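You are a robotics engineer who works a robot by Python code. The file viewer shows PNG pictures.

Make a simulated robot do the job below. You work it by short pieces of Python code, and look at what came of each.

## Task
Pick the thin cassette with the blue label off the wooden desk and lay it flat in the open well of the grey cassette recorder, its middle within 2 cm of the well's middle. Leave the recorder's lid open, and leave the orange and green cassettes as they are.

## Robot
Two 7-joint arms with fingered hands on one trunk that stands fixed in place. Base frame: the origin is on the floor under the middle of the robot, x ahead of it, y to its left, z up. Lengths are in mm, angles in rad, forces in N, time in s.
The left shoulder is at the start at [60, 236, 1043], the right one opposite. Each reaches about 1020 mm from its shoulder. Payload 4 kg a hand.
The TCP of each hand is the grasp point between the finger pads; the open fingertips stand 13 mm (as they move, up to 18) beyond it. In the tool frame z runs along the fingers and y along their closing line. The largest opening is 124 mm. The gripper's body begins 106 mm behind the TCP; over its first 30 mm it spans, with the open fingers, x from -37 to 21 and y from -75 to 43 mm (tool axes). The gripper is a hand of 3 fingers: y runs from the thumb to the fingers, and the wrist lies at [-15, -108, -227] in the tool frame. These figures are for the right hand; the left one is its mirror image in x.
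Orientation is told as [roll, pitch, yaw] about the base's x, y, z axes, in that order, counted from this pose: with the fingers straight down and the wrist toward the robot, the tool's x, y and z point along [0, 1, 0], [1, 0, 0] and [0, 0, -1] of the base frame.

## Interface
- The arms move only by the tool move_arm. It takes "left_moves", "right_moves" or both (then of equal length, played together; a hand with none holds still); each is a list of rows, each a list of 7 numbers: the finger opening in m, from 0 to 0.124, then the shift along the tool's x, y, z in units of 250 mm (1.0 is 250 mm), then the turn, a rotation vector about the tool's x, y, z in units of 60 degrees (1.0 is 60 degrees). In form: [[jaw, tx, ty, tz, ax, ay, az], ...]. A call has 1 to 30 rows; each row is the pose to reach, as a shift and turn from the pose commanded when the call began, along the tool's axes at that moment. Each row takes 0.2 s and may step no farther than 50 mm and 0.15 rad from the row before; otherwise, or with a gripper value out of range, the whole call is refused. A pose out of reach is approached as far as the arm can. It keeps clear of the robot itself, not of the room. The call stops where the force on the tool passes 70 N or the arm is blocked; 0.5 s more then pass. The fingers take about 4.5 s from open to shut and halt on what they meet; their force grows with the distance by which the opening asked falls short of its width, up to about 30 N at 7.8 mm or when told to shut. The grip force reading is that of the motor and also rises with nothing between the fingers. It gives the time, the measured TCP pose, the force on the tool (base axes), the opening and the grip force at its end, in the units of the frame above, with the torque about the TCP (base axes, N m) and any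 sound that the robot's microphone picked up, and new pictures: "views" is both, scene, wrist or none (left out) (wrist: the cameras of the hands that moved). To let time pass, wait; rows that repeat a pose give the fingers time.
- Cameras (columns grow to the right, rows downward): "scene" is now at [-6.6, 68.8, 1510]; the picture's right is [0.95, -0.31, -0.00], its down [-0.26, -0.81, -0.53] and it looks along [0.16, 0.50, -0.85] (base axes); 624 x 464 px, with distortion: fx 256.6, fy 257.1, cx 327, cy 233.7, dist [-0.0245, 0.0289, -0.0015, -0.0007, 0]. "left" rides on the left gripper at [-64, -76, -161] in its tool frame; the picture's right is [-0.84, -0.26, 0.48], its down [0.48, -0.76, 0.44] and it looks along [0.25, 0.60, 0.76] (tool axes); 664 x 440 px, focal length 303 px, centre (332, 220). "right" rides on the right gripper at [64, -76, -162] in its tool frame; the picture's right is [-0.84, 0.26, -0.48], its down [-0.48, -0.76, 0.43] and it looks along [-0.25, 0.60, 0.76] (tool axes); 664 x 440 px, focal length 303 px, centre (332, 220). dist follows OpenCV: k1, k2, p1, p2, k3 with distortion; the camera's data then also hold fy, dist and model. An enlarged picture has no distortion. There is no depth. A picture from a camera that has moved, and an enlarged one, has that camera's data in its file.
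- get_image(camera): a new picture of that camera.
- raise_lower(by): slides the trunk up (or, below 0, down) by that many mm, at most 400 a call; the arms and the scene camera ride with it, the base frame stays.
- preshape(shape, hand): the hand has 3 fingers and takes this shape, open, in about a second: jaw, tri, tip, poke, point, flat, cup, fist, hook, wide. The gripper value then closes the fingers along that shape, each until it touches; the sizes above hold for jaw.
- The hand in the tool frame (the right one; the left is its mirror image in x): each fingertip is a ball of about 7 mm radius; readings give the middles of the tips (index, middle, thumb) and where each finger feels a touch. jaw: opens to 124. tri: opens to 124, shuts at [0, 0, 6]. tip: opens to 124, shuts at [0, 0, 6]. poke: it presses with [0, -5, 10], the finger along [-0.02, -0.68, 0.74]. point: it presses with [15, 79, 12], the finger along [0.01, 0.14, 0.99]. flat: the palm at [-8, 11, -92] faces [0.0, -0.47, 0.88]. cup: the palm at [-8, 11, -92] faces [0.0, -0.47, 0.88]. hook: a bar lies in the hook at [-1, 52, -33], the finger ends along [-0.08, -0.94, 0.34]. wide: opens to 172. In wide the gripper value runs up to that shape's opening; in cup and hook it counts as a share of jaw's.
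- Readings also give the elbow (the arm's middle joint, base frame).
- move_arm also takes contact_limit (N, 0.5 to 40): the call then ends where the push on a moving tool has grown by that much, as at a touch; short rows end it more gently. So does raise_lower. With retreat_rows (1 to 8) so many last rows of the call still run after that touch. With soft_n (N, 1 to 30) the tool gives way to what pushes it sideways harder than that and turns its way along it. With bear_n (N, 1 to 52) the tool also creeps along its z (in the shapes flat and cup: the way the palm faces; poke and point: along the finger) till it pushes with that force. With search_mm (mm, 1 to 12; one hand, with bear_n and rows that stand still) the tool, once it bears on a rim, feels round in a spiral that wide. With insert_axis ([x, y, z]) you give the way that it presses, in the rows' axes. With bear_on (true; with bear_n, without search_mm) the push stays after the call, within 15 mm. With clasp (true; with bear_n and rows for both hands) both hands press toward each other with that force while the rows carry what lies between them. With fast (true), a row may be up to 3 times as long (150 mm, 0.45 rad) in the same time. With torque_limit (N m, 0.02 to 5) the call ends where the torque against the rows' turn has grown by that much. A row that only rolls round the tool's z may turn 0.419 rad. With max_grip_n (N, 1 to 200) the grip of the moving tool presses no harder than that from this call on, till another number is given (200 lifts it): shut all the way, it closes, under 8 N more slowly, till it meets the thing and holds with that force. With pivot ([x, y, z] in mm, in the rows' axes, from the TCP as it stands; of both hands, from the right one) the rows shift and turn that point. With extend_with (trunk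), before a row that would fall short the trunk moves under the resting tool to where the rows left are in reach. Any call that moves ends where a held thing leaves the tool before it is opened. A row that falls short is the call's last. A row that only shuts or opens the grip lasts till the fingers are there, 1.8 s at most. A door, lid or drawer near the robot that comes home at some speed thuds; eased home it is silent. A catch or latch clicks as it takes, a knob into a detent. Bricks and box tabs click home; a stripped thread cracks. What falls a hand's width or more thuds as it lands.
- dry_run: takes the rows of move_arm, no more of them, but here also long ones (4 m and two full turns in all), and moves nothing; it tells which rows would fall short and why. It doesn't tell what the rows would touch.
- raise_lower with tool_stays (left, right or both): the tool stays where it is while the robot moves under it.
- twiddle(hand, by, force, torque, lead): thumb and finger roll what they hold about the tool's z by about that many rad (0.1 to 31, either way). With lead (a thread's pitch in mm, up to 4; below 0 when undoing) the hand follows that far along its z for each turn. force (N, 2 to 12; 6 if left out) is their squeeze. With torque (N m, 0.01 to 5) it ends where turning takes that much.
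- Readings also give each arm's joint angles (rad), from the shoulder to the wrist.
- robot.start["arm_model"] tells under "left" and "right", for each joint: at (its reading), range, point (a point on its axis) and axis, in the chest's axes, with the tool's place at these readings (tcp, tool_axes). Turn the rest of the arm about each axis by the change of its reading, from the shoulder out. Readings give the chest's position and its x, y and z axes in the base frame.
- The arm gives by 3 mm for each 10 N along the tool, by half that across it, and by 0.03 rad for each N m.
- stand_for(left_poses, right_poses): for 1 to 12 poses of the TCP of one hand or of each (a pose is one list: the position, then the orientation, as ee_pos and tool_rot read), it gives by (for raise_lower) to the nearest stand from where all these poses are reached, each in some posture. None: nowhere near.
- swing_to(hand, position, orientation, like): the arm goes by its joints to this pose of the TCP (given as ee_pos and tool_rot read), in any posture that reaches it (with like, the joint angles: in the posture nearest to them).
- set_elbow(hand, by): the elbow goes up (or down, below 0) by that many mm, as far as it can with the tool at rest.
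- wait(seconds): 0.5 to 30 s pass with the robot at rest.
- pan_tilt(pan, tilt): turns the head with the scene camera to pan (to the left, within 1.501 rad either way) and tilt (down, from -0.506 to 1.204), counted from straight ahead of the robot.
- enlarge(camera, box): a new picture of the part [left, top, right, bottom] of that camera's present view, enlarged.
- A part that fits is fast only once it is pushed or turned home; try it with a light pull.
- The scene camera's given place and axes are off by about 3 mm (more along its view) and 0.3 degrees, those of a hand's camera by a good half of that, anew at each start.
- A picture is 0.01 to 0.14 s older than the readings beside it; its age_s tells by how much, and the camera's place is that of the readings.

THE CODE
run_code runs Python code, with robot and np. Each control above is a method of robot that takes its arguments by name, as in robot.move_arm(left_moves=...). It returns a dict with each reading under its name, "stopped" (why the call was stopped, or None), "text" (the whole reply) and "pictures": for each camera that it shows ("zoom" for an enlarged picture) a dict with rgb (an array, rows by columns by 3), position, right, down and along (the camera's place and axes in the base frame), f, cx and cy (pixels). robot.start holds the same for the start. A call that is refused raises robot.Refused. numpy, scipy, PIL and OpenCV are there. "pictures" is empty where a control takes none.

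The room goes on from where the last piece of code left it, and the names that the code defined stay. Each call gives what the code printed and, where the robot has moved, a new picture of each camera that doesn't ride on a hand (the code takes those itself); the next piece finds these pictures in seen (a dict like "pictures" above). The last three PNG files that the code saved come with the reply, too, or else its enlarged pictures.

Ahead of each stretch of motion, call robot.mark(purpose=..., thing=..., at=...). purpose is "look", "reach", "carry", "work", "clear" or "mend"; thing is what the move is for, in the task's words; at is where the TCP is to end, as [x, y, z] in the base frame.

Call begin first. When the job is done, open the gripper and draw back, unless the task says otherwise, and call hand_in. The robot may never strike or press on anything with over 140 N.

Request:
begin()

```text
The code runs in /workdir/runs/start0.
time: 0.0
left_ee_pos: [73.0, 816.8, 927.5]
left_tool_rot: [0.001, 0.002, 0.0]
left_contact_force: [0.2, 0.4, -0.2]
left_wrist_torque: [0.0, 0.01, 0.0]
left_gripper_width: 123.8
left_grip_force: 0.0
left_shape: jaw
left_fingertips: [[-7.9, 68.5, 5.0], [9.1, 69.2, 5.2], [-0.9, -69.2, 2.0]]
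left_joint angles: [1.335, 0.349, -0.553, 1.52, -2.21, -1.326, 0.927]
left_elbow: [78.4, 518.1, 1324.8]
right_ee_pos: [703.2, 140.1, 972.8]
right_tool_rot: [-0.001, 0.002, 0.0]
right_contact_force: [0.8, -0.5, 0.3]
right_wrist_torque: [0.0, 0.01, 0.01]
right_gripper_width: 123.8
right_grip_force: 0.1
right_shape: jaw
right_fingertips: [[7.9, 68.7, 4.5], [-8.9, 68.9, 5.0], [-0.3, -68.6, 1.0]]
right_joint angles: [-0.84, 0.942, -0.365, 1.292, -0.569, 0.661, 0.958]
right_elbow: [300.2, -74.6, 1321.1]
trunk travel left (down, up): [-406.0, 184.0]
chest position: [0.8, 1.6, 1041.6]
chest axes: [[1.0, 0.0, -0.0012], [0.0, 1.0, -0.0022], [0.0012, 0.0022, 1.0]]
head pan, tilt: [1.253, 1.011]
at 0 s; pictures: scene
```

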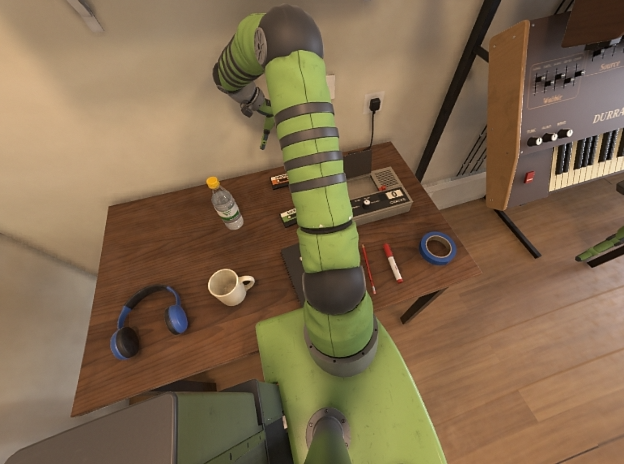

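```python
from PIL import Image
import json
print(robot.start.keys())
print(robot.start['arm_model'])
r=robot.get_image(camera='left')
p=r['pictures']['left']
print({k:v for k,v in p.items() if k!='rgb'})
Image.fromarray(p['rgb']).save('left0.png')
L0=p
r=robot.enlarge(camera='scene',box=[240,120,460,290])
z=r['pictures']['zoom']
print({k:v for k,v in z.items() if k!='rgb'}, z['rgb'].shape)
Image.fromarray(z['rgb']).save('z0.png')
Z0=z
print({k:v for k,v in robot.start['pictures']['scene'].items() if k!='rgb'})
```

```text
dict_keys(['stopped', 'text', 'time', 'left_ee_pos', 'left_tool_rot', 'left_contact_force', 'left_wrist_torque', 'left_gripper_width', 'left_grip_force', 'left_shape', 'left_fingertips', 'left_joint angles', 'left_elbow', 'right_ee_pos', 'right_tool_rot', 'right_contact_force', 'right_wrist_torque', 'right_gripper_width', 'right_grip_force', 'right_shape', 'right_fingertips', 'right_joint angles', 'right_elbow', 'trunk travel left (down, up)', 'chest position', 'chest axes', 'head pan, tilt', 'pictures', 'arm_model'])
{'left': {'at': [1.33518, 0.34941, -0.55257, 1.52001, -2.20889, -1.32628, 0.92729], 'range': [[-2.25147, 2.25147], [-1.46608, 2.05949], [-2.56563, 2.56563], [0.03491, 2.56563], [-2.86234, 2.86234], [-2.00713, 2.00713], [-3.00197, 3.00197]], 'point': [[59.0, 174.7, -160.9], [58.8, 233.3, 0.9], [68.2, 308.9, 92.7], [77.5, 514.4, 284.2], [43.4, 630.2, 251.2], [-37.0, 826.8, 114.5], [5.2, 827.0, 58.6]], 'axis': [[-0.0011, 0.3409, 0.9401], [-0.9723, 0.2195, -0.0807], [-0.079, -0.6332, -0.77], [-0.9431, -0.2027, 0.2635], [0.3185, -0.7782, 0.5413], [0.6383, 0.5982, 0.4844], [-0.6028, -0.0028, 0.7979]], 'slides': [False, False, False, False, False, False, False], 'tcp': [70.8, 812.5, -112.2], 'tool_axes': [[0.0, 1.0, 0.0036], [1.0, 0.0, 0.0012],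 [0.0012, 0.0036, -1.0]]}, 'right': {'at': [-0.83898, 0.94178, -0.36442, 1.29137, -0.56863, 0.662, 0.95853], 'range': [[-2.25147, 2.25147], [-1.46608, 2.05949], [-2.56563, 2.56563], [0.03491, 2.56563], [-2.86234, 2.86234], [-2.00713, 2.00713], [-3.00197, 3.00197]], 'point': [[59.0, -178.5, -161.7], [58.8, -237.8, -0.2], [123.1, -194.7, 90.5], [298.2, -77.5, 276.6], [401.7, -8.5, 263.1], [593.0, 118.9, 158.3], [635.2, 119.1, 102.5]], 'axis': [[0.0011, 0.3449, -0.9386], [-0.7442, 0.6273, 0.2297], [0.5395, 0.3617, 0.7603], [-0.555, 0.8319, -0.0019], [0.7574, 0.5044, -0.4146], [-0.6529, 0.5763, -0.4916], [0.603, 0.0026, -0.7978]], 'slides': [False, False, False, False, False, False, False], 'tcp': [700.9, 134.8, -68.2], 'tool_axes': [[0.0, 1.0, 0.0032], [1.0, 0.0, 0.0015], [0.0015, 0.0032, -1.0]]}}
{'position': array([  -2.7,  751.5, 1089.7]), 'right': array([-0.2573, -0.8377, -0.4816]), 'down': array([-0.761 ,  0.4828, -0.4332]), 'along': array([ 0.5955,  0.2551, -0.7618]), 'f': 303.4, 'cx': 332.0, 'cy': 220.0, 'age_s': 0.047}
{'position': array([  -6.6,   68.8, 1510. ]), 'right': array([ 9.501e-01, -3.119e-01, -4.000e-04]), 'down': array([-0.2648, -0.8059, -0.5295]), 'along': array([ 0.1648,  0.5032, -0.8483]), 'f': 689.9, 'cx': 249.2, 'cy': 305.9, 'age_s': 0.02} (458, 624, 3)
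{'position': array([  -6.6,   68.8, 1510. ]), 'right': array([ 9.501e-01, -3.119e-01, -4.000e-04]), 'down': array([-0.2648, -0.8059, -0.5295]), 'along': array([ 0.1648,  0.5032, -0.8483]), 'f': 256.6, 'cx': 327.0, 'cy': 233.7, 'fy': 257.1, 'dist': array([-0.0245,  0.0289, -0.0015, -0.0007,  0.    ]), 'model': 'radial', 'age_s': 0.02}
at 0 s; pictures: left0.png, z0.png
```

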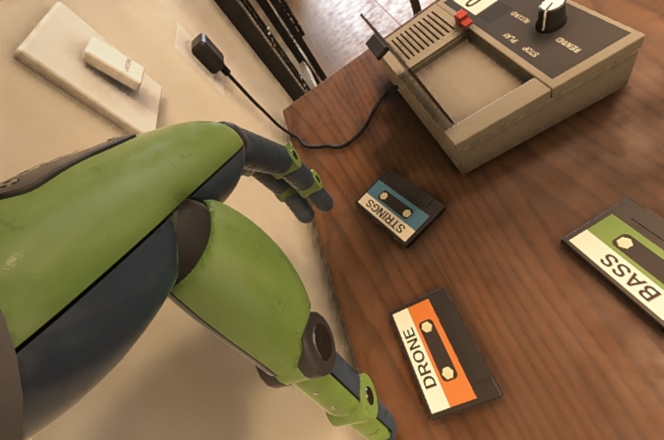

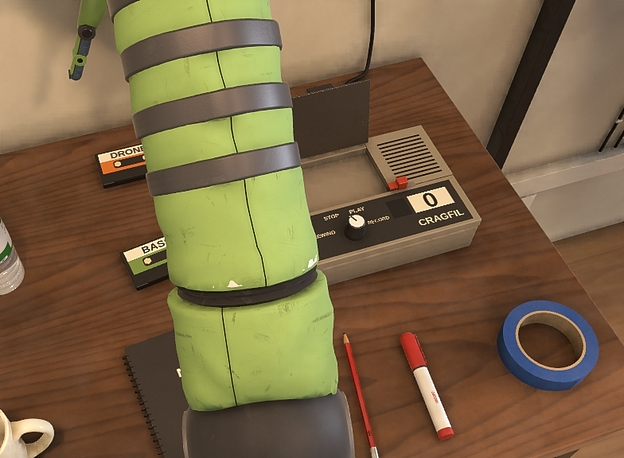

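```python
def zoom(cam,box,name):
    r=robot.enlarge(camera=cam,box=box)
    z=r['pictures']['zoom']
    Image.fromarray(z['rgb']).save(name)
    print(name,{k:v for k,v in z.items() if k!='rgb'}, z['rgb'].shape)
    return z
La=zoom('left',[330,150,480,260],'la.png')
Lb=zoom('left',[350,0,650,200],'lb.png')
Lc=zoom('left',[364,190,664,440],'lc.png')
```

```text
la.png {'position': array([  -2.7,  751.5, 1089.7]), 'right': array([-0.2573, -0.8377, -0.4816]), 'down': array([-0.761 ,  0.4828, -0.4332]), 'along': array([ 0.5955,  0.2551, -0.7618]), 'f': 1213.7, 'cx': 40.0, 'cy': 280.0, 'age_s': 0.047} (440, 664, 3)
lb.png {'position': array([  -2.7,  751.5, 1089.7]), 'right': array([-0.2573, -0.8377, -0.4816]), 'down': array([-0.761 ,  0.4828, -0.4332]), 'along': array([ 0.5955,  0.2551, -0.7618]), 'f': 667.5, 'cx': -37.6, 'cy': 484.0, 'age_s': 0.047} (440, 664, 3)
lc.png {'position': array([  -2.7,  751.5, 1089.7]), 'right': array([-0.2573, -0.8377, -0.4816]), 'down': array([-0.761 ,  0.4828, -0.4332]), 'along': array([ 0.5955,  0.2551, -0.7618]), 'f': 534.0, 'cx': 79.7, 'cy': 52.8, 'age_s': 0.047} (440, 664, 3)
at 0 s; pictures: la.png, lb.png, lc.png
```

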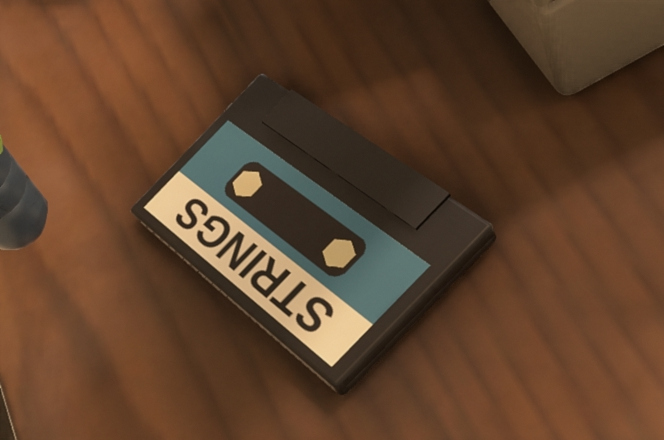

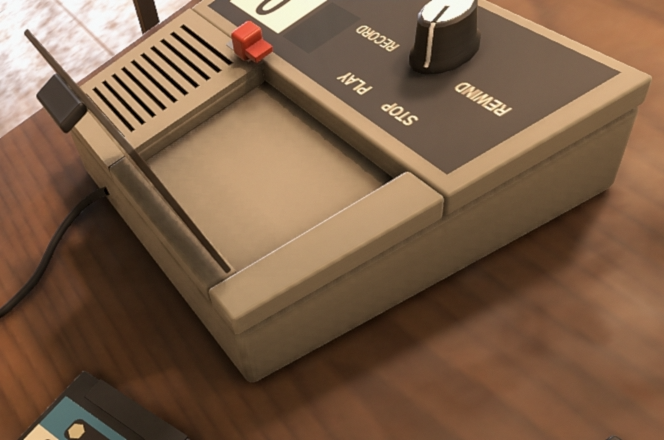

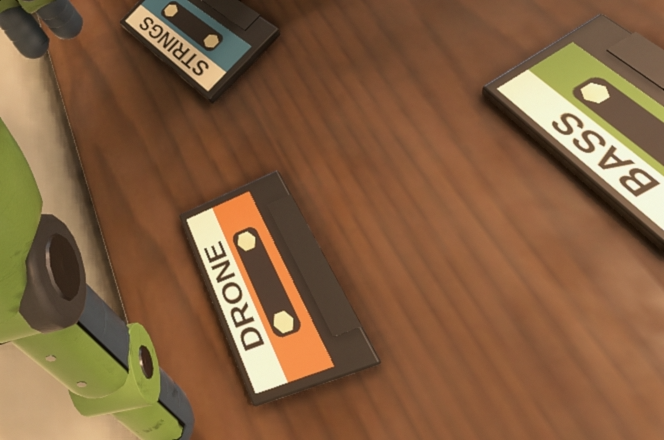

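```python
Sa=zoom('scene',[330,135,430,230],'sa.png')
Sb=zoom('scene',[250,160,340,235],'sb.png')
r=robot.get_image(camera='right'); R0=r['pictures']['right']; Image.fromarray(R0['rgb']).save('r0.png')
```

```text
sa.png {'position': array([  -6.6,   68.8, 1510. ]), 'right': array([ 9.501e-01, -3.119e-01, -4.000e-04]), 'down': array([-0.2648, -0.8059, -0.5295]), 'along': array([ 0.1648,  0.5032, -0.8483]), 'f': 1236.5, 'cx': 55.2, 'cy': 476.0, 'age_s': 0.02} (458, 624, 3)
sb.png {'position': array([  -6.6,   68.8, 1510. ]), 'right': array([ 9.501e-01, -3.119e-01, -4.000e-04]), 'down': array([-0.2648, -0.8059, -0.5295]), 'along': array([ 0.1648,  0.5032, -0.8483]), 'f': 1569.2, 'cx': 508.1, 'cy': 450.4, 'age_s': 0.02} (458, 624, 3)
at 0 s; pictures: sa.png, sb.png, r0.png
```

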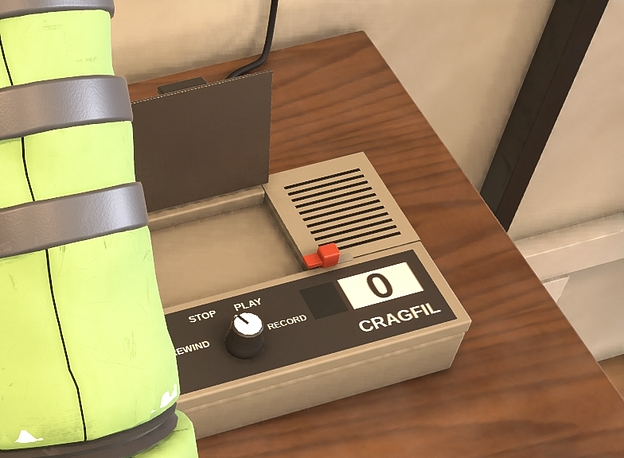

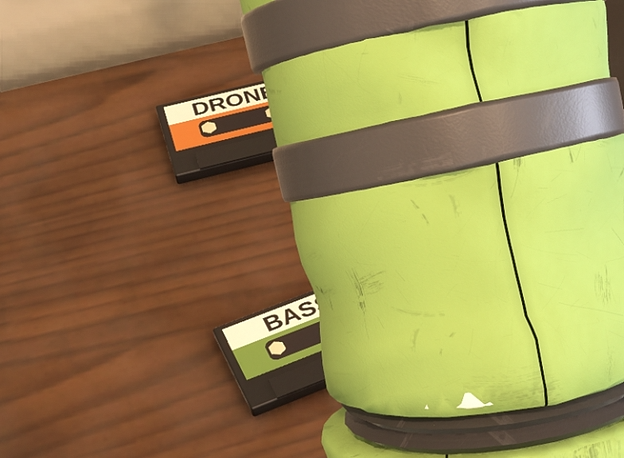

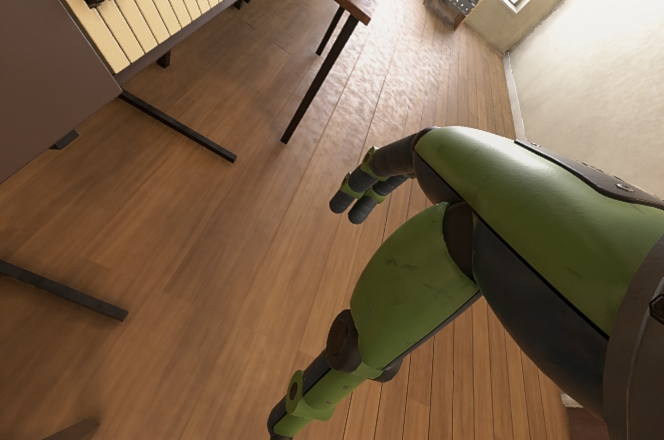

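```python
def ray(c,u,v):
    d=np.array(c['along'])+np.array(c['right'])*(u-c['cx'])/c['f']+np.array(c['down'])*(v-c['cy'])/c.get('fy',c['f'])
    return np.array(c['position'],float),d/np.linalg.norm(d)
def tri(*obs):
    A=np.zeros((3,3));b=np.zeros(3);rs=[]
    for c,u,v in obs:
        o,d=ray(c,u,v);M=np.eye(3)-np.outer(d,d);A+=M;b+=M@o;rs.append((o,M))
    x=np.linalg.solve(A,b)
    return x.round(1),[round(float(np.linalg.norm(M@(x-o))),1) for o,M in rs]
def onz(c,u,v,z):
    o,d=ray(c,u,v);return (o+d*(z-o[2])/d[2]).round(1)
def proj(c,p):
    q=np.array(p)-c['position'];zz=q@c['along']
    return np.array([c['cx']+c['f']*(q@c['right'])/zz,c['cy']+c.get('fy',c['f'])*(q@c['down'])/zz])
print('drone TL',tri((Sb,156,106),(Lc,252,403)))
print('drone BL',tri((Sb,177,177),(Lc,380,361)))
print('drone hub',tri((Sb,208,128),(Lc,283,322)))
print('play',tri((Sa,247,304),(Lb,351,83)))
print('stop',tri((Sa,202,316),(Lb,399,114)))
print('record',tri((Sa,287,322),(Lb,377,38)))
print('knob',tri((Sa,247,323),(Lb,447,6)))
print('latch',tri((Sa,328,249),(Lb,246,31)))
print('lid top right',tri((Sa,271,71),(Lb,27,31)))
print('grille corner',tri((Sa,285,187),(Lb,133,131)))
print('desk corner',tri((Sa,363,31),(L0,284,110)))
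```

```text
drone TL (array([  2.1, 833.2, 764. ]), [1.2, 1.2])
drone BL (array([  2. , 767.3, 765.6]), [1.7, 1.7])
drone hub (array([ 30.1, 801.5, 766. ]), [1.1, 1.1])
play (array([304.3, 572.9, 822.4]), [1.2, 1.2])
stop (array([268.7, 572.2, 822. ]), [0.2, 0.2])
record (array([323.9, 548. , 822.5]), [0.2, 0.2])
knob (array([286.3, 539.3, 846.3]), [0.5, 0.5])
latch (array([372.7, 590.7, 837.4]), [0.5, 0.5])
lid top right (array([362.7, 699. , 915.2]), [1.6, 1.6])
grille corner (array([373. , 665.6, 826.4]), [0.9, 0.9])
desk corner (array([557.5, 881.6, 764. ]), [1.0, 1.0])
at 0 s; pictures: none, as the robot has not moved
```

```python
import cv2
def ortho(c,z,x0,x1,y0,y1,s=3,name=None,grid=20):
    xs=np.arange(x0,x1,1/s);ys=np.arange(y1,y0,-1/s)
    X,Y=np.meshgrid(xs,ys);P=np.stack([X,Y,np.full_like(X,z)],-1)-c['position']
    zz=P@c['along'];u=c['cx']+c['f']*(P@c['right'])/zz;v=c['cy']+c.get('fy',c['f'])*(P@c['down'])/zz
    im=cv2.remap(np.ascontiguousarray(c['rgb']),u.astype(np.float32),v.astype(np.float32),cv2.INTER_CUBIC)
    for x in range(int(np.ceil(x0/grid)*grid),int(x1),grid):
        cv2.line(im,(int((x-x0)*s),0),(int((x-x0)*s),8),(255,255,0),1);cv2.putText(im,str(x),(int((x-x0)*s)-12,20),0,0.35,(255,255,0),1)
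    for y in range(int(np.ceil(y0/grid)*grid),int(y1),grid):
        cv2.line(im,(0,int((y1-y)*s)),(8,int((y1-y)*s)),(255,255,0),1);cv2.putText(im,str(y),(10,int((y1-y)*s)+4),0,0.35,(255,255,0),1)
    if name: Image.fromarray(im).save(name)
    return im
ortho(L0,765,-40,440,480,920,2,'o1.png',40)
ortho(Lb,823,180,460,470,740,3,'o2.png')
ortho(Sa,823,180,460,470,740,3,'o3.png')
for z in (765,):
    cs=[onz(La,*p,z) for p in [(262,73),(494,225),(338,388),(132,209)]]
    print(cs,[np.linalg.norm(cs[i]-cs[i-1]) for i in range(4)],np.mean(cs,0))
    cs=[onz(Lc,*p,z) for p in [(278,170),(380,361),(252,403),(181,213)]]
    print(cs,[np.linalg.norm(cs[i]-cs[i-1]) for i in range(4)],np.mean(cs,0))
```

```text
[array([281.1, 759.7, 765. ]), array([185.2, 723.3, 765. ]), array([161.5, 784.2, 765. ]), array([258. , 820.1, 765. ])] [np.float64(64.66660652918165), np.float64(102.57567937869099), np.float64(65.34906273237598), np.float64(102.96144909625154)] [221.45  771.825 765.   ]
[array([101.7, 767.2, 765. ]), array([2.000e-01, 7.674e+02, 7.650e+02]), array([  0.9, 833. , 765. ]), array([102.5, 831.1, 765. ])] [np.float64(63.905007628510596), np.float64(101.50019704414372), np.float64(65.60373464978959), np.float64(101.61776419504614)] [ 51.325 799.675 765.   ]
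at 0 s; pictures: o1.png, o2.png, o3.png
```

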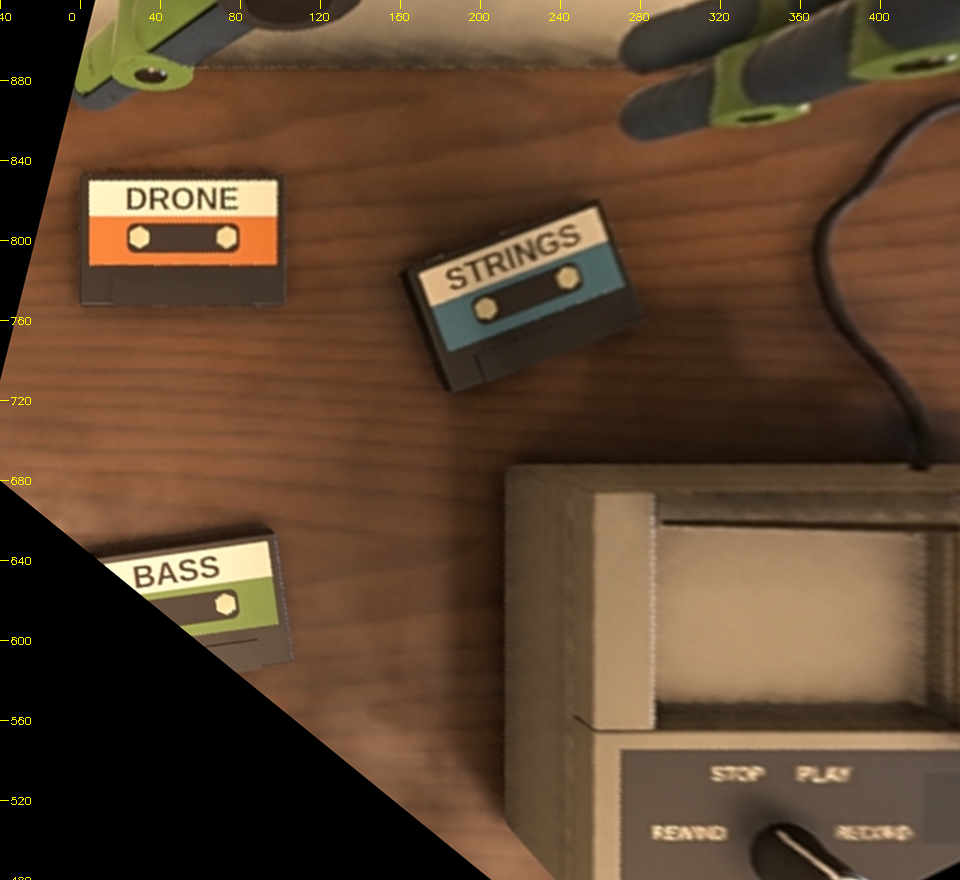

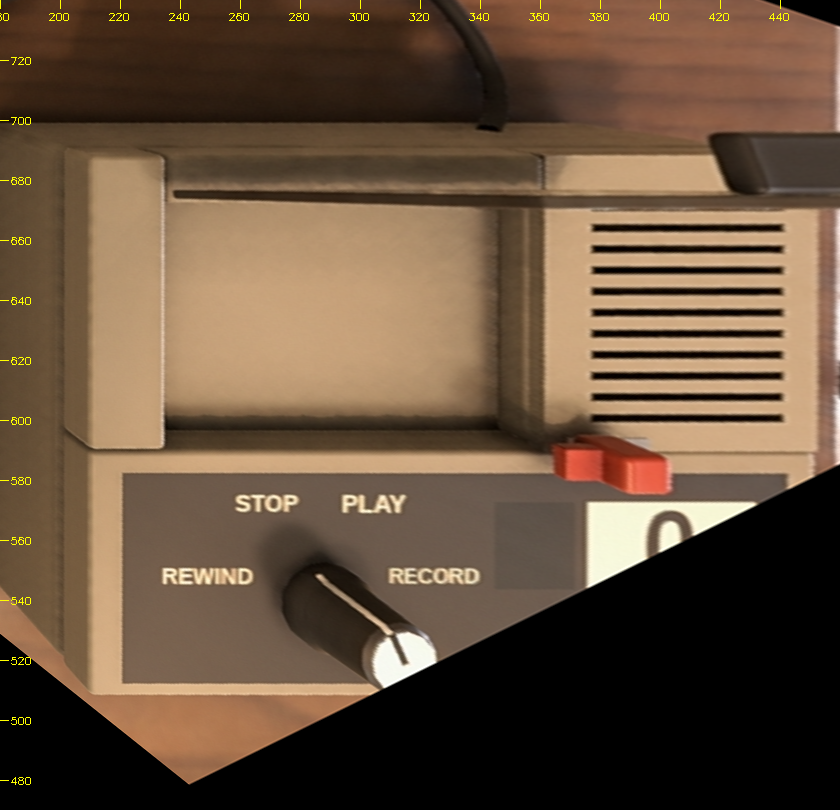

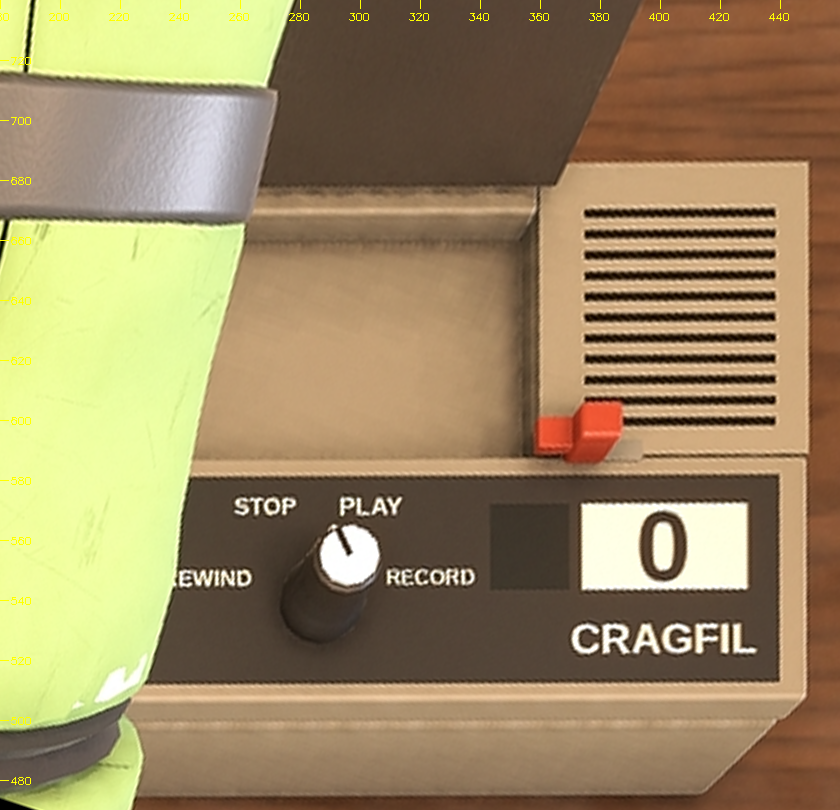

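```python
Ld=zoom('left',[385,5,495,85],'ld.png')
Le=zoom('left',[430,55,570,180],'le.png')
Sc=zoom('scene',[345,155,405,205],'sc.png')
```

```text
ld.png {'position': array([  -2.7,  751.5, 1089.7]), 'right': array([-0.2573, -0.8377, -0.4816]), 'down': array([-0.761 ,  0.4828, -0.4332]), 'along': array([ 0.5955,  0.2551, -0.7618]), 'f': 1668.8, 'cx': -262.0, 'cy': 1182.5, 'age_s': 0.047} (440, 664, 3)
le.png {'position': array([  -2.7,  751.5, 1089.7]), 'right': array([-0.2573, -0.8377, -0.4816]), 'down': array([-0.761 ,  0.4828, -0.4332]), 'along': array([ 0.5955,  0.2551, -0.7618]), 'f': 1068.1, 'cx': -259.4, 'cy': 580.8, 'age_s': 0.047} (440, 664, 3)
sc.png {'position': array([  -6.6,   68.8, 1510. ]), 'right': array([ 9.501e-01, -3.119e-01, -4.000e-04]), 'down': array([-0.2648, -0.8059, -0.5295]), 'along': array([ 0.1648,  0.5032, -0.8483]), 'f': 2348.6, 'cx': -128.7, 'cy': 720.3, 'age_s': 0.02} (458, 624, 3)
at 0 s; pictures: ld.png, le.png, sc.png
```

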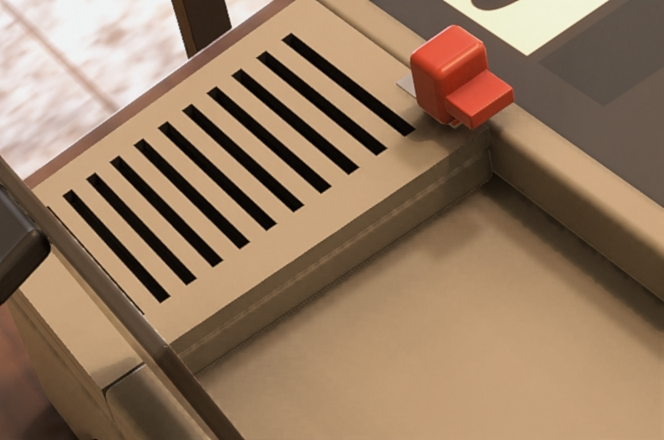

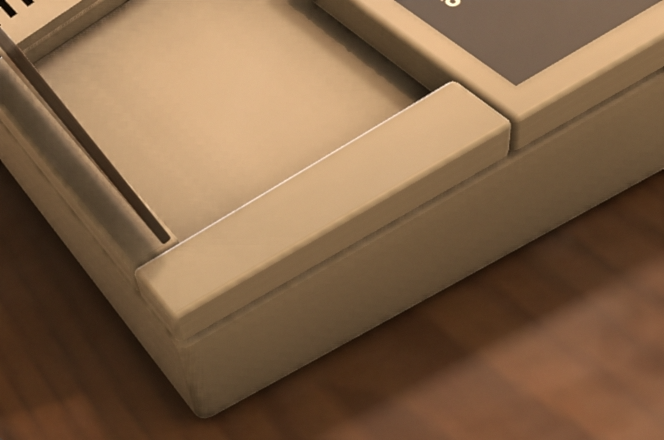

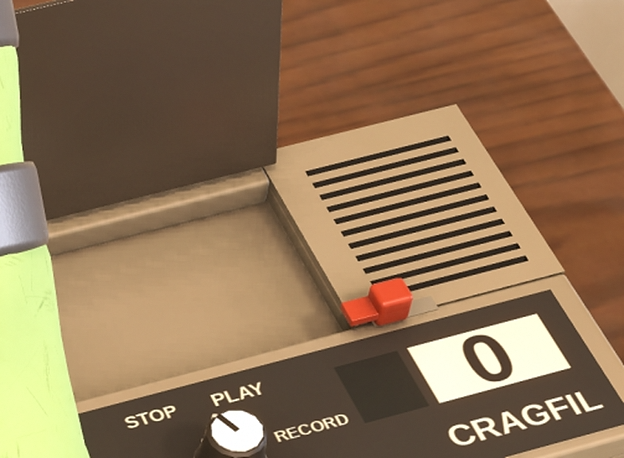

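```python
def onax(c,u,v,ax,val):
    o,d=ray(c,u,v);return (o+d*(val-o[ax])/d[ax]).round(1)
print('grille pts',tri((Sc,526,258),(Ld,287,36)),tri((Sc,364,271),(Ld,381,152)),tri((Sc,314,185),(Ld,165,300)),tri((Sc,456,150),(Ld,68,193)))
print('display corner',tri((Sc,408,348),(Ld,529,54)))
print('floor corner',onax(Ld,492,175,0,360.5),onax(Ld,492,175,1,590))
print('rim',onz(Ld,490,128,823),onz(Ld,170,343,823),onz(Le,454,82,823),onz(Le,180,241,823),onz(Le,140,266,823),onz(Le,509,121,823),onz(Le,178,315,823))
print('scene rim',onz(Sc,264,170,823),onz(Sc,50,225,823),onz(Sc,80,400,823),onz(Sc,355,327,823),onz(Sc,457,104,823))
print('scene floor',[onax(Sc,270,203,1,y) for y in (672,675,678)],onax(Sc,270,203,0,359))
print('latch tip',tri((Sc,341,303),(Ld,472,116)),tri((Sc,348,320),(Ld,513,92)))
print('lid bottom',onax(Sc,276,163,0,362.7), onax(Le,165,241,2,826), onax(Le,165,241,2,828))
print('lid top left', onax(Lb,27,31,0,362.7))
print('rec bottom corner',onax(Le,203,417,0,210.5),onax(Le,203,417,1,689.5))
print('rec bottom corner scene',onax(Sa,449,369,0,449),onax(Sa,449,369,1,507))
print('cass edges',onax(La,341,394,0,161.5),onax(La,494,236,0,185.2), onax(Sb,179,184,1,767.3))
r=robot.stand_for(left_poses=[[221,772,770,0,0,0.36],[297,632,825,0,0,0]])
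print(r['text'])
```

```text
grille pts (array([439.1, 600.5, 822.7]), [0.8, 0.8]) (array([372.3, 609.9, 826.4]), [0.6, 0.6]) (array([376.6, 663.7, 821.8]), [0.9, 0.9]) (array([439.4, 663.5, 822.2]), [1.0, 1.0])
display corner (array([374.8, 572.2, 822.9]), [0.4, 0.4])
floor corner [360.5 591.  811.9] [362.7 590.  810.3]
rim [360.6 589.8 823. ] [361.  669.9 823. ] [233.1 591.1 823. ] [234.7 672.6 823. ] [234.3 685.8 823. ] [210.8 590.8 823. ] [210.2 686.3 823. ]
scene rim [359.2 675.7 823. ] [266.6 674.4 823. ] [246. 587. 823.] [359.5 587.8 823. ] [449.7 685.5 823. ]
scene floor [array([362.8, 672. , 806.9]), array([364.6, 675. , 803.4]), array([366.4, 678. , 799.9])] [359.  665.8 814.1]
latch tip (array([355.7, 595. , 831.2]), [0.6, 0.6]) (array([354.6, 586.1, 831.2]), [0.6, 0.6])
lid bottom [362.7 673.4 828. ] [235.1 676.7 826. ] [233.3 677.2 828. ]
lid top left [362.7 699.9 916.8]
rec bottom corner [210.5 687.1 769. ] [202.4 689.5 781.1]
rec bottom corner scene [449.  508.9 764.2] [447.  507.  767.4]
cass edges [161.5 784.6 760.8] [185.2 724.5 759.4] [  3.8 767.3 759.1]
by: 0.0
at 0 s; pictures: scene
```

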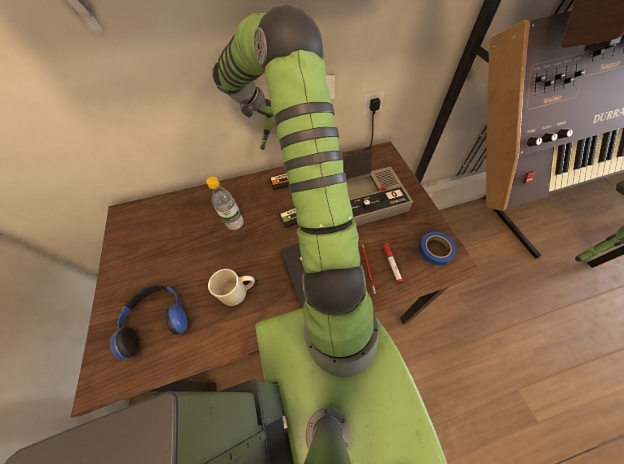

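```python
from scipy.spatial.transform import Rotation as Rot
R0m=np.array([[0,1,0],[1,0,0],[0,0,-1.]]).T
def Rof(rpy): return Rot.from_euler('xyz',rpy).as_matrix()@R0m
cmd={'p':np.array(robot.start['left_ee_pos'],float),'R':Rof(robot.start['left_tool_rot'])}
def rows_from(poses):
    rows=[]
    for j,p,R in poses:
        t=cmd['R'].T@(np.array(p,float)-cmd['p'])/250
        a=Rot.from_matrix(cmd['R'].T@R).as_rotvec()/np.radians(60)
        rows.append([float(j)]+t.tolist()+a.tolist())
    return rows
def ease(s): return s*s*(3-2*s)
def line(p1,R1,j,n):
    rv=Rot.from_matrix(cmd['R'].T@R1).as_rotvec()
    return [(j,cmd['p']+(np.array(p1,float)-cmd['p'])*ease(i/n),cmd['R']@Rot.from_rotvec(rv*ease(i/n)).as_matrix()) for i in range(1,n+1)]
def show(r):
    print('stopped',r['stopped'])
    print('\n'.join(l for l in r['text'].split('\n') if not l.startswith('right')))
def go(poses,**k):
    r=robot.move_arm(left_moves=rows_from(poses),**k)
    if r['stopped'] is None: cmd['p']=np.array(poses[-1][1],float);cmd['R']=poses[-1][2]
    else: cmd['p']=np.array(r['left_ee_pos'],float);cmd['R']=Rof(r['left_tool_rot'])
    show(r);return r
P=line([219,771.5,825],Rof([0,0,0.36]),0.114,10)
print(robot.dry_run(left_moves=rows_from(P+[(0.114,[219,772,772],Rof([0,0,0.36])),(0.1,[219,772,950],Rof([0,0,0.2])),(0.1,[297,630,950],Rof([0,0,0])),(0.1,[297,630,825],Rof([0,0,0]))]))['text'])
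```

```text
every row is in reach
left fingertips at the last pose, as now bent (base frame): [[365.0, 621.0, 821.0], [365.0, 638.0, 821.0], [227.0, 629.0, 824.0]]
at 0 s; pictures: scene
```

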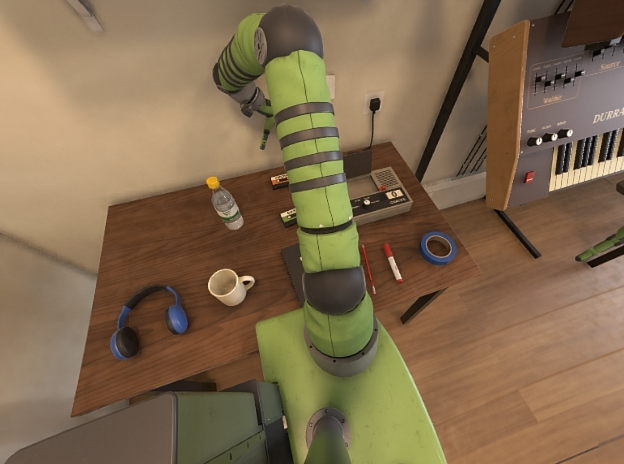

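```python
robot.mark(purpose='reach',thing='thin cassette with the blue label',at=[219,772,772])
r=go(P,views='wrist')
L1=r['pictures']['left'];Image.fromarray(L1['rgb']).save('l1.png')
print({k:v for k,v in L1.items() if k!='rgb'})
```

```text
stopped None
time: 3.1
left_ee_pos: [217.0, 772.3, 823.9]
left_tool_rot: [0.002, 0.0, 0.365]
left_contact_force: [-0.7, 0.0, 0.3]
left_wrist_torque: [0.03, 0.04, -0.02]
left_gripper_width: 112.6
left_grip_force: 0.0
left_shape: jaw
left_fingertips: [[-8.3, 64.1, 5.0], [9.0, 63.8, 5.5], [-0.3, -65.2, 4.2]]
left_joint angles: [1.082, 0.321, -0.459, 1.899, -1.864, -0.717, 0.983]
left_elbow: [120.4, 501.7, 1338.8]
left joints allow a turn about the tool's z of: [4.887, -0.698]
trunk travel left (down, up): [-406.0, 184.0]
chest position: [1.0, 1.4, 1041.6]
chest axes: [[1.0, 0.0, -0.0014], [0.0, 1.0, -0.002], [0.0014, 0.002, 1.0]]
head pan, tilt: [1.253, 1.011]
{'position': array([168.3, 683. , 987.1]), 'right': array([ 0.0585, -0.8737, -0.483 ]), 'down': array([-0.8819,  0.1815, -0.4351]), 'along': array([ 0.4678,  0.4514, -0.7598]), 'f': 303.4, 'cx': 332.0, 'cy': 220.0, 'age_s': 0.026}
at 3 s; pictures: scene, l1.png
```

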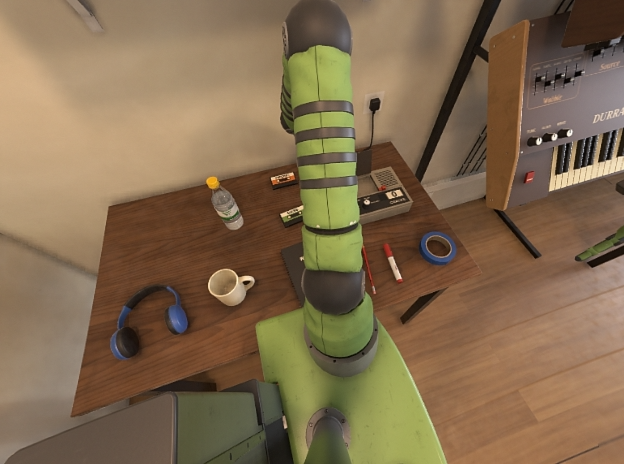

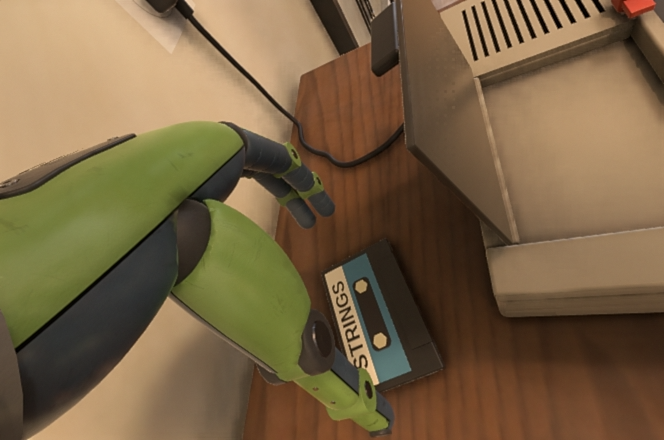

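```python
Ma=zoom('left',[280,225,480,410],'ma.png')
Mb=zoom('left',[464,0,664,132],'mb.png')
Mc=zoom('left',[464,190,664,322],'mc.png')
```

```text
ma.png {'position': array([168.3, 683. , 987.1]), 'right': array([ 0.0585, -0.8737, -0.483 ]), 'down': array([-0.8819,  0.1815, -0.4351]), 'along': array([ 0.4678,  0.4514, -0.7598]), 'f': 721.7, 'cx': 217.8, 'cy': -11.9, 'age_s': 0.026} (440, 664, 3)
mb.png {'position': array([168.3, 683. , 987.1]), 'right': array([ 0.0585, -0.8737, -0.483 ]), 'down': array([-0.8819,  0.1815, -0.4351]), 'along': array([ 0.4678,  0.4514, -0.7598]), 'f': 1007.4, 'cx': -438.2, 'cy': 730.4, 'age_s': 0.026} (440, 664, 3)
mc.png {'position': array([168.3, 683. , 987.1]), 'right': array([ 0.0585, -0.8737, -0.483 ]), 'down': array([-0.8819,  0.1815, -0.4351]), 'along': array([ 0.4678,  0.4514, -0.7598]), 'f': 1007.4, 'cx': -438.2, 'cy': 100.5, 'age_s': 0.026} (440, 664, 3)
at 3 s; pictures: ma.png, mb.png, mc.png
```

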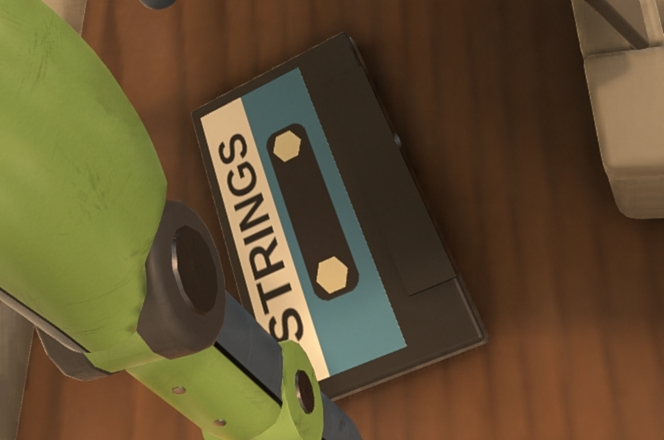

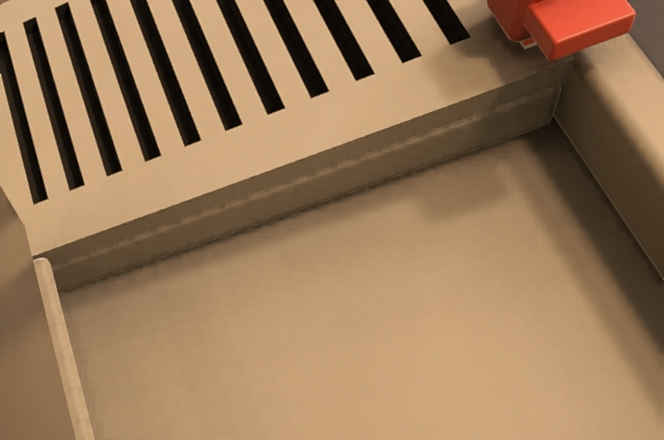

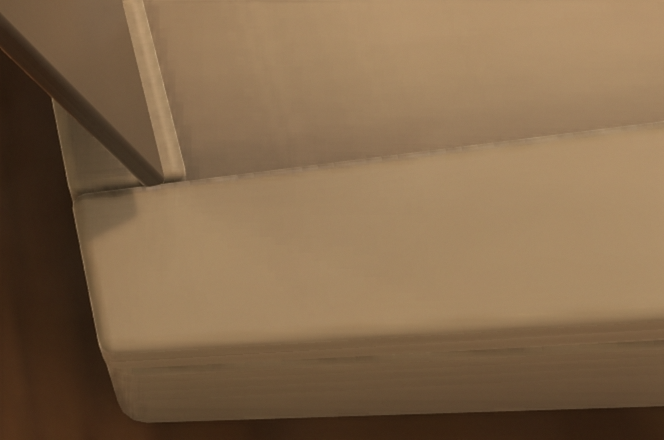

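```python
print('hub1',tri((La,247,183.5),(Ma,287,146)),'hub2',tri((La,339,253),(Ma,332,274.5)))
print('label',tri((La,230,120),(Ma,299,69)),tri((La,431,265),(Ma,406,346)),tri((La,144,207),(Ma,200,118)))
print('corners',tri((La,262,73),(Ma,345,32)),tri((La,494,225),(Ma,485,338)),tri((La,132,209),(Ma,191,111)))
print('floor corner',tri((Ld,492,175),(Mb,554,119)))
print('grille',tri((Ld,414,130),(Mb,470,37)),tri((Ld,169,298),(Mb,84,185)))
print('rim',tri((Le,180,241),(Mc,187,179)),tri((Le,136,269),(Mc,73,198)),tri((Le,178,318),(Mc,106,354)),'bottom',tri((Le,203,417),(Mc,131,421)))
print('desk corner',tri((L0,284,110),(L1,301,75)))
print('lid TL',onz(L1,407,147,916),onz(L1,416,148,916))
for z in (764,766,768):
    cs=[onz(Ma,*p,z) for p in [(345,32),(485,338),(191,111)]]
    print(cs,np.linalg.norm(cs[0]-cs[1]),np.linalg.norm(cs[0]-cs[2]),(cs[1]+cs[2])/2,np.arctan2(*(cs[0]-cs[1])[[1,0]]))
ortho(Ma,766,140,300,700,840,5,'o1.png')
ortho(L1,823,190,400,570,720,4,'o2.png')
Md=zoom('left',[385,340,460,400],'md.png')
im=(255*(Md['rgb']/255.)**0.55).astype(np.uint8);Image.fromarray(im).save('md.png')
```

```text
hub1 (array([235. , 779.7, 774.5]), [0.7, 0.7]) hub2 (array([195.4, 764.7, 774.7]), [0.7, 0.7])
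label (array([261.1, 775.4, 774.9]), [0.7, 0.7]) (array([177.4, 743.9, 774.7]), [0.5, 0.5]) (array([247.9, 813.7, 774.4]), [0.6, 0.6])
corners (array([272.7, 759. , 773.9]), [0.6, 0.6]) (array([180. , 723.6, 773.4]), [0.5, 0.5]) (array([251.2, 818.3, 773.1]), [0.2, 0.2])
floor corner (array([353.2, 593.4, 817.7]), [0.8, 0.8])
grille (array([367.3, 602.5, 829.1]), [0.8, 0.8]) (array([382.4, 661.4, 817.9]), [0.6, 0.6])
rim (array([233.7, 672.2, 823.7]), [0.7, 0.7]) (array([232.5, 687.3, 824.5]), [0.4, 0.4]) (array([208.5, 686.8, 823.8]), [0.2, 0.2]) bottom (array([209.5, 686.6, 770. ]), [0.8, 0.8])
desk corner (array([553.7, 881.2, 767.5]), [0.2, 0.2])
lid TL [232.1 700.6 916. ] [230.7 698.  916. ]
[array([277., 762., 764.]), array([180.3, 724.9, 764. ]), array([254.5, 823.7, 764. ])] 103.57267979539778 65.67450037876196 [217.4 774.3 764. ] 0.3663420025945797
[array([276. , 761.3, 766. ]), array([180.2, 724.5, 766. ]), array([253.8, 822.5, 766. ])] 102.62494823384809 65.10207369969105 [217.  773.5 766. ] 0.36675407730166576
[array([275. , 760.6, 768. ]), array([180.1, 724.2, 768. ]), array([253. , 821.2, 768. ])] 101.64137936883776 64.46983790890127 [216.55 772.7  768.  ] 0.36625556043077667
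md.png {'position': array([168.3, 683. , 987.1]), 'right': array([ 0.0585, -0.8737, -0.483 ]), 'down': array([-0.8819,  0.1815, -0.4351]), 'along': array([ 0.4678,  0.4514, -0.7598]), 'f': 2225.1, 'cx': -331.7, 'cy': -880.0, 'age_s': 0.026} (440, 664, 3)
at 3 s; pictures: o1.png, o2.png, md.png
```

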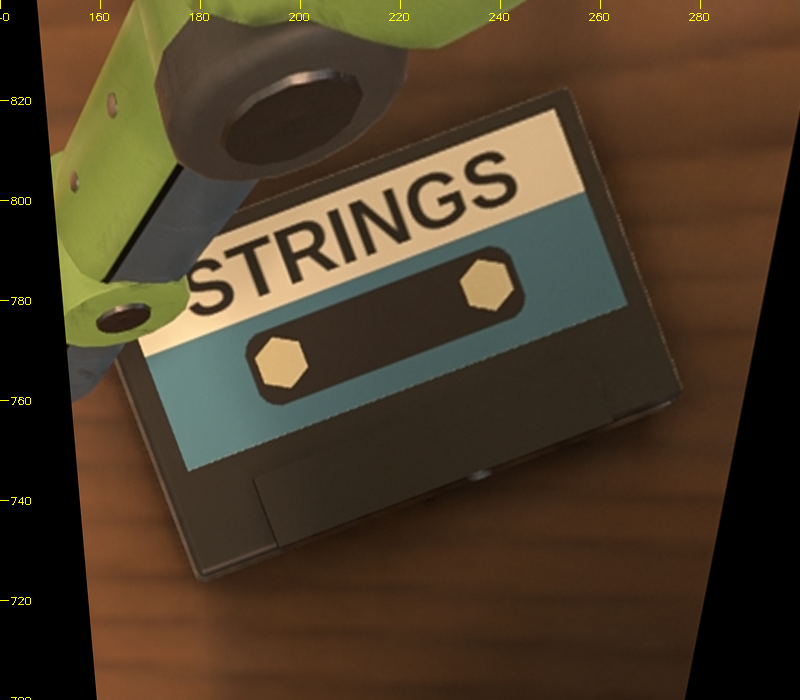

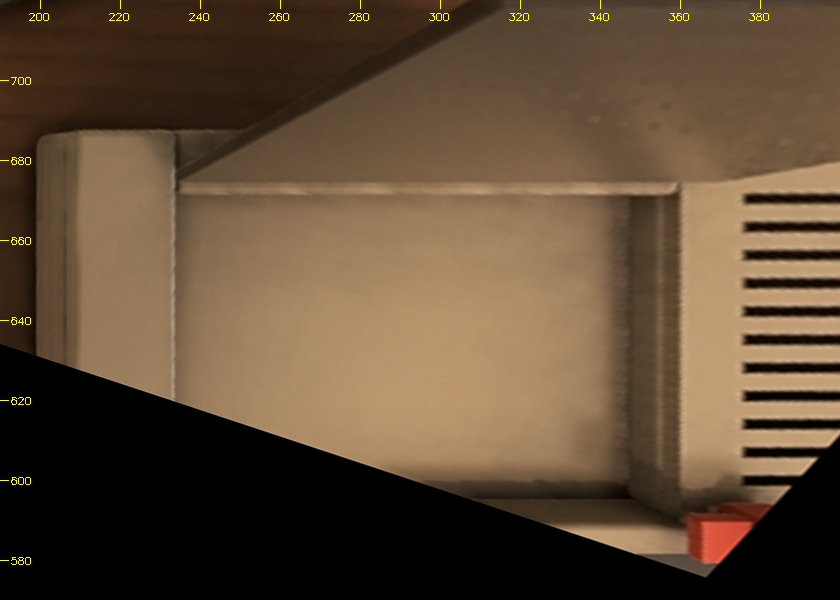

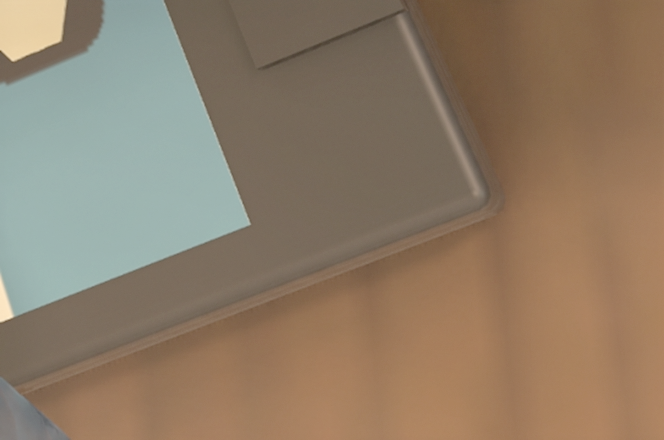

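```python
last=r
def sync(r):
    cmd['p']=np.array(r['left_ee_pos'],float);cmd['R']=Rof(r['left_tool_rot'])
sync(r)
Rg=cmd['R']
zs=[818,810,802,795,789,785,782.5,781,780,779,778,777,776,775,774,773,772,771]
P=[]
for i,z in enumerate(zs):
    s=min(1,(i+1)/4)
    P.append((0.114,[217+(216-217)*s,772.3+(771.3-772.3)*s,z],Rg))
robot.mark(purpose='reach',thing='thin cassette with the blue label',at=[216,771,777])
r=go(P,views='wrist',contact_limit=2.5)
L2=r['pictures']['left'];Image.fromarray(L2['rgb']).save('l2.png')
Na=zoom('left',[230,150,560,440],'na.png')
```

```text
stopped stopped in row 12 (left hand): the force on the tool changed by as much as was asked; the commanded pose now lies on the row's line, as far along as the tool got
time: 6.4
left_ee_pos: [216.7, 768.6, 780.6]
left_tool_rot: [0.001, -0.005, 0.363]
left_contact_force: [0.3, -0.4, 1.6]
left_wrist_torque: [0.03, -0.06, -0.02]
left_gripper_width: 112.9
left_grip_force: 0.0
left_shape: jaw
left_fingertips: [[-8.3, 64.1, 5.0], [9.0, 63.8, 5.5], [-0.3, -65.2, 4.2]]
left_touch: [-, [11.2, 64.6, 13.6], -]
left_joint angles: [1.119, 0.408, -0.431, 1.904, -1.735, -0.712, 0.843]
left_elbow: [130.1, 521.3, 1310.0]
left joints allow a turn about the tool's z of: [4.887, -4.712]
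trunk travel left (down, up): [-406.0, 184.0]
chest position: [1.0, 1.4, 1041.6]
chest axes: [[1.0, 0.0, -0.0014], [0.0, 1.0, -0.002], [0.0014, 0.002, 1.0]]
head pan, tilt: [1.253, 1.011]
stopped in row 12 (left hand): the force on the tool changed by as much as was asked; the commanded pose now lies on the row's line, as far along as the tool got
na.png {'position': array([167.8, 681.3, 943.1]), 'right': array([ 0.0594, -0.8722, -0.4855]), 'down': array([-0.8804,  0.1835, -0.4374]), 'along': array([ 0.4705,  0.4533, -0.757 ]), 'f': 460.4, 'cx': 236.4, 'cy': 106.2, 'age_s': 0.045} (440, 664, 3)
at 6 s; pictures: scene, l2.png, na.png
```

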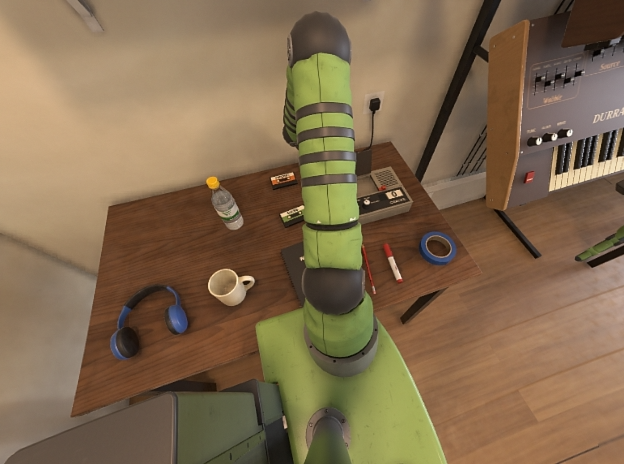

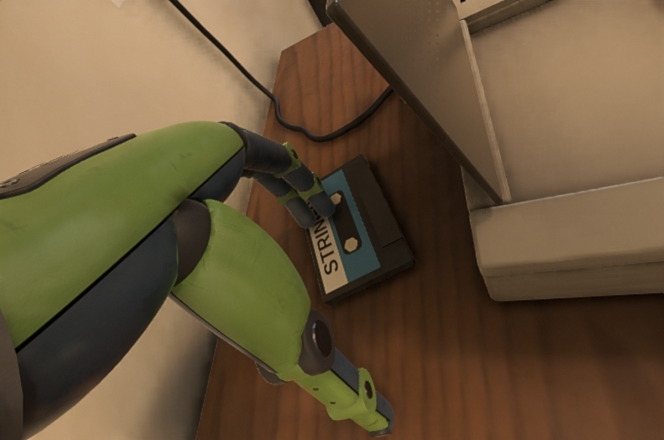

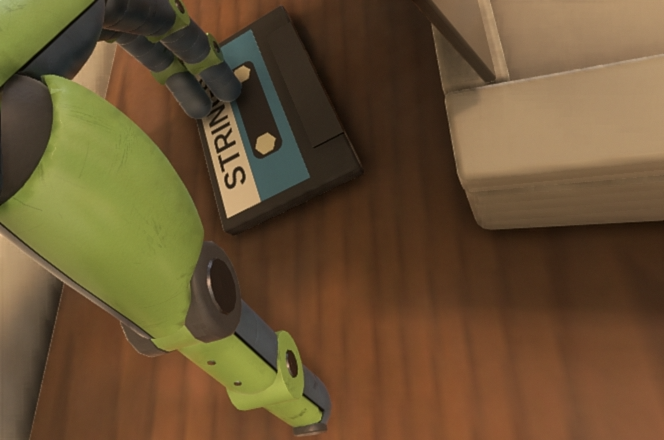

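```python
Nb=zoom('left',[280,140,440,315],'nb.png')
ortho(L2,767,120,400,660,890,3,'o1.png')
ortho(L1,767,120,400,660,890,3,'o2.png')
Rr=Rof(r['left_tool_rot']);pp=np.array(r['left_ee_pos'])
for t in r['left_fingertips']:
    q=pp+Rr@np.array(t);print(q.round(1),proj(L2,q).round(1))
print('desk corner',tri((L0,284,110),(L1,301,75),(L2,282,51)))
print('rec corner',tri((Le,203,417),(Mc,131,421),(Na,480,228)))
```

```text
nb.png {'position': array([167.8, 681.3, 943.1]), 'right': array([ 0.0594, -0.8722, -0.4855]), 'down': array([-0.8804,  0.1835, -0.4374]), 'along': array([ 0.4705,  0.4533, -0.757 ]), 'f': 762.9, 'cx': 261.6, 'cy': 201.1, 'age_s': 0.045} (440, 664, 3)
[279.6 783.6 775.9] [330.1 211.2]
[273.2 799.7 775.4] [311.5 223. ]
[155.9 745.2 776.1] [382. 413.]
desk corner (array([552.5, 880.9, 768.1]), [0.1, 0.5, 0.5])
rec corner (array([209. , 686.9, 770.8]), [0.6, 1.1, 0.6])
at 6 s; pictures: nb.png, o1.png, o2.png
```

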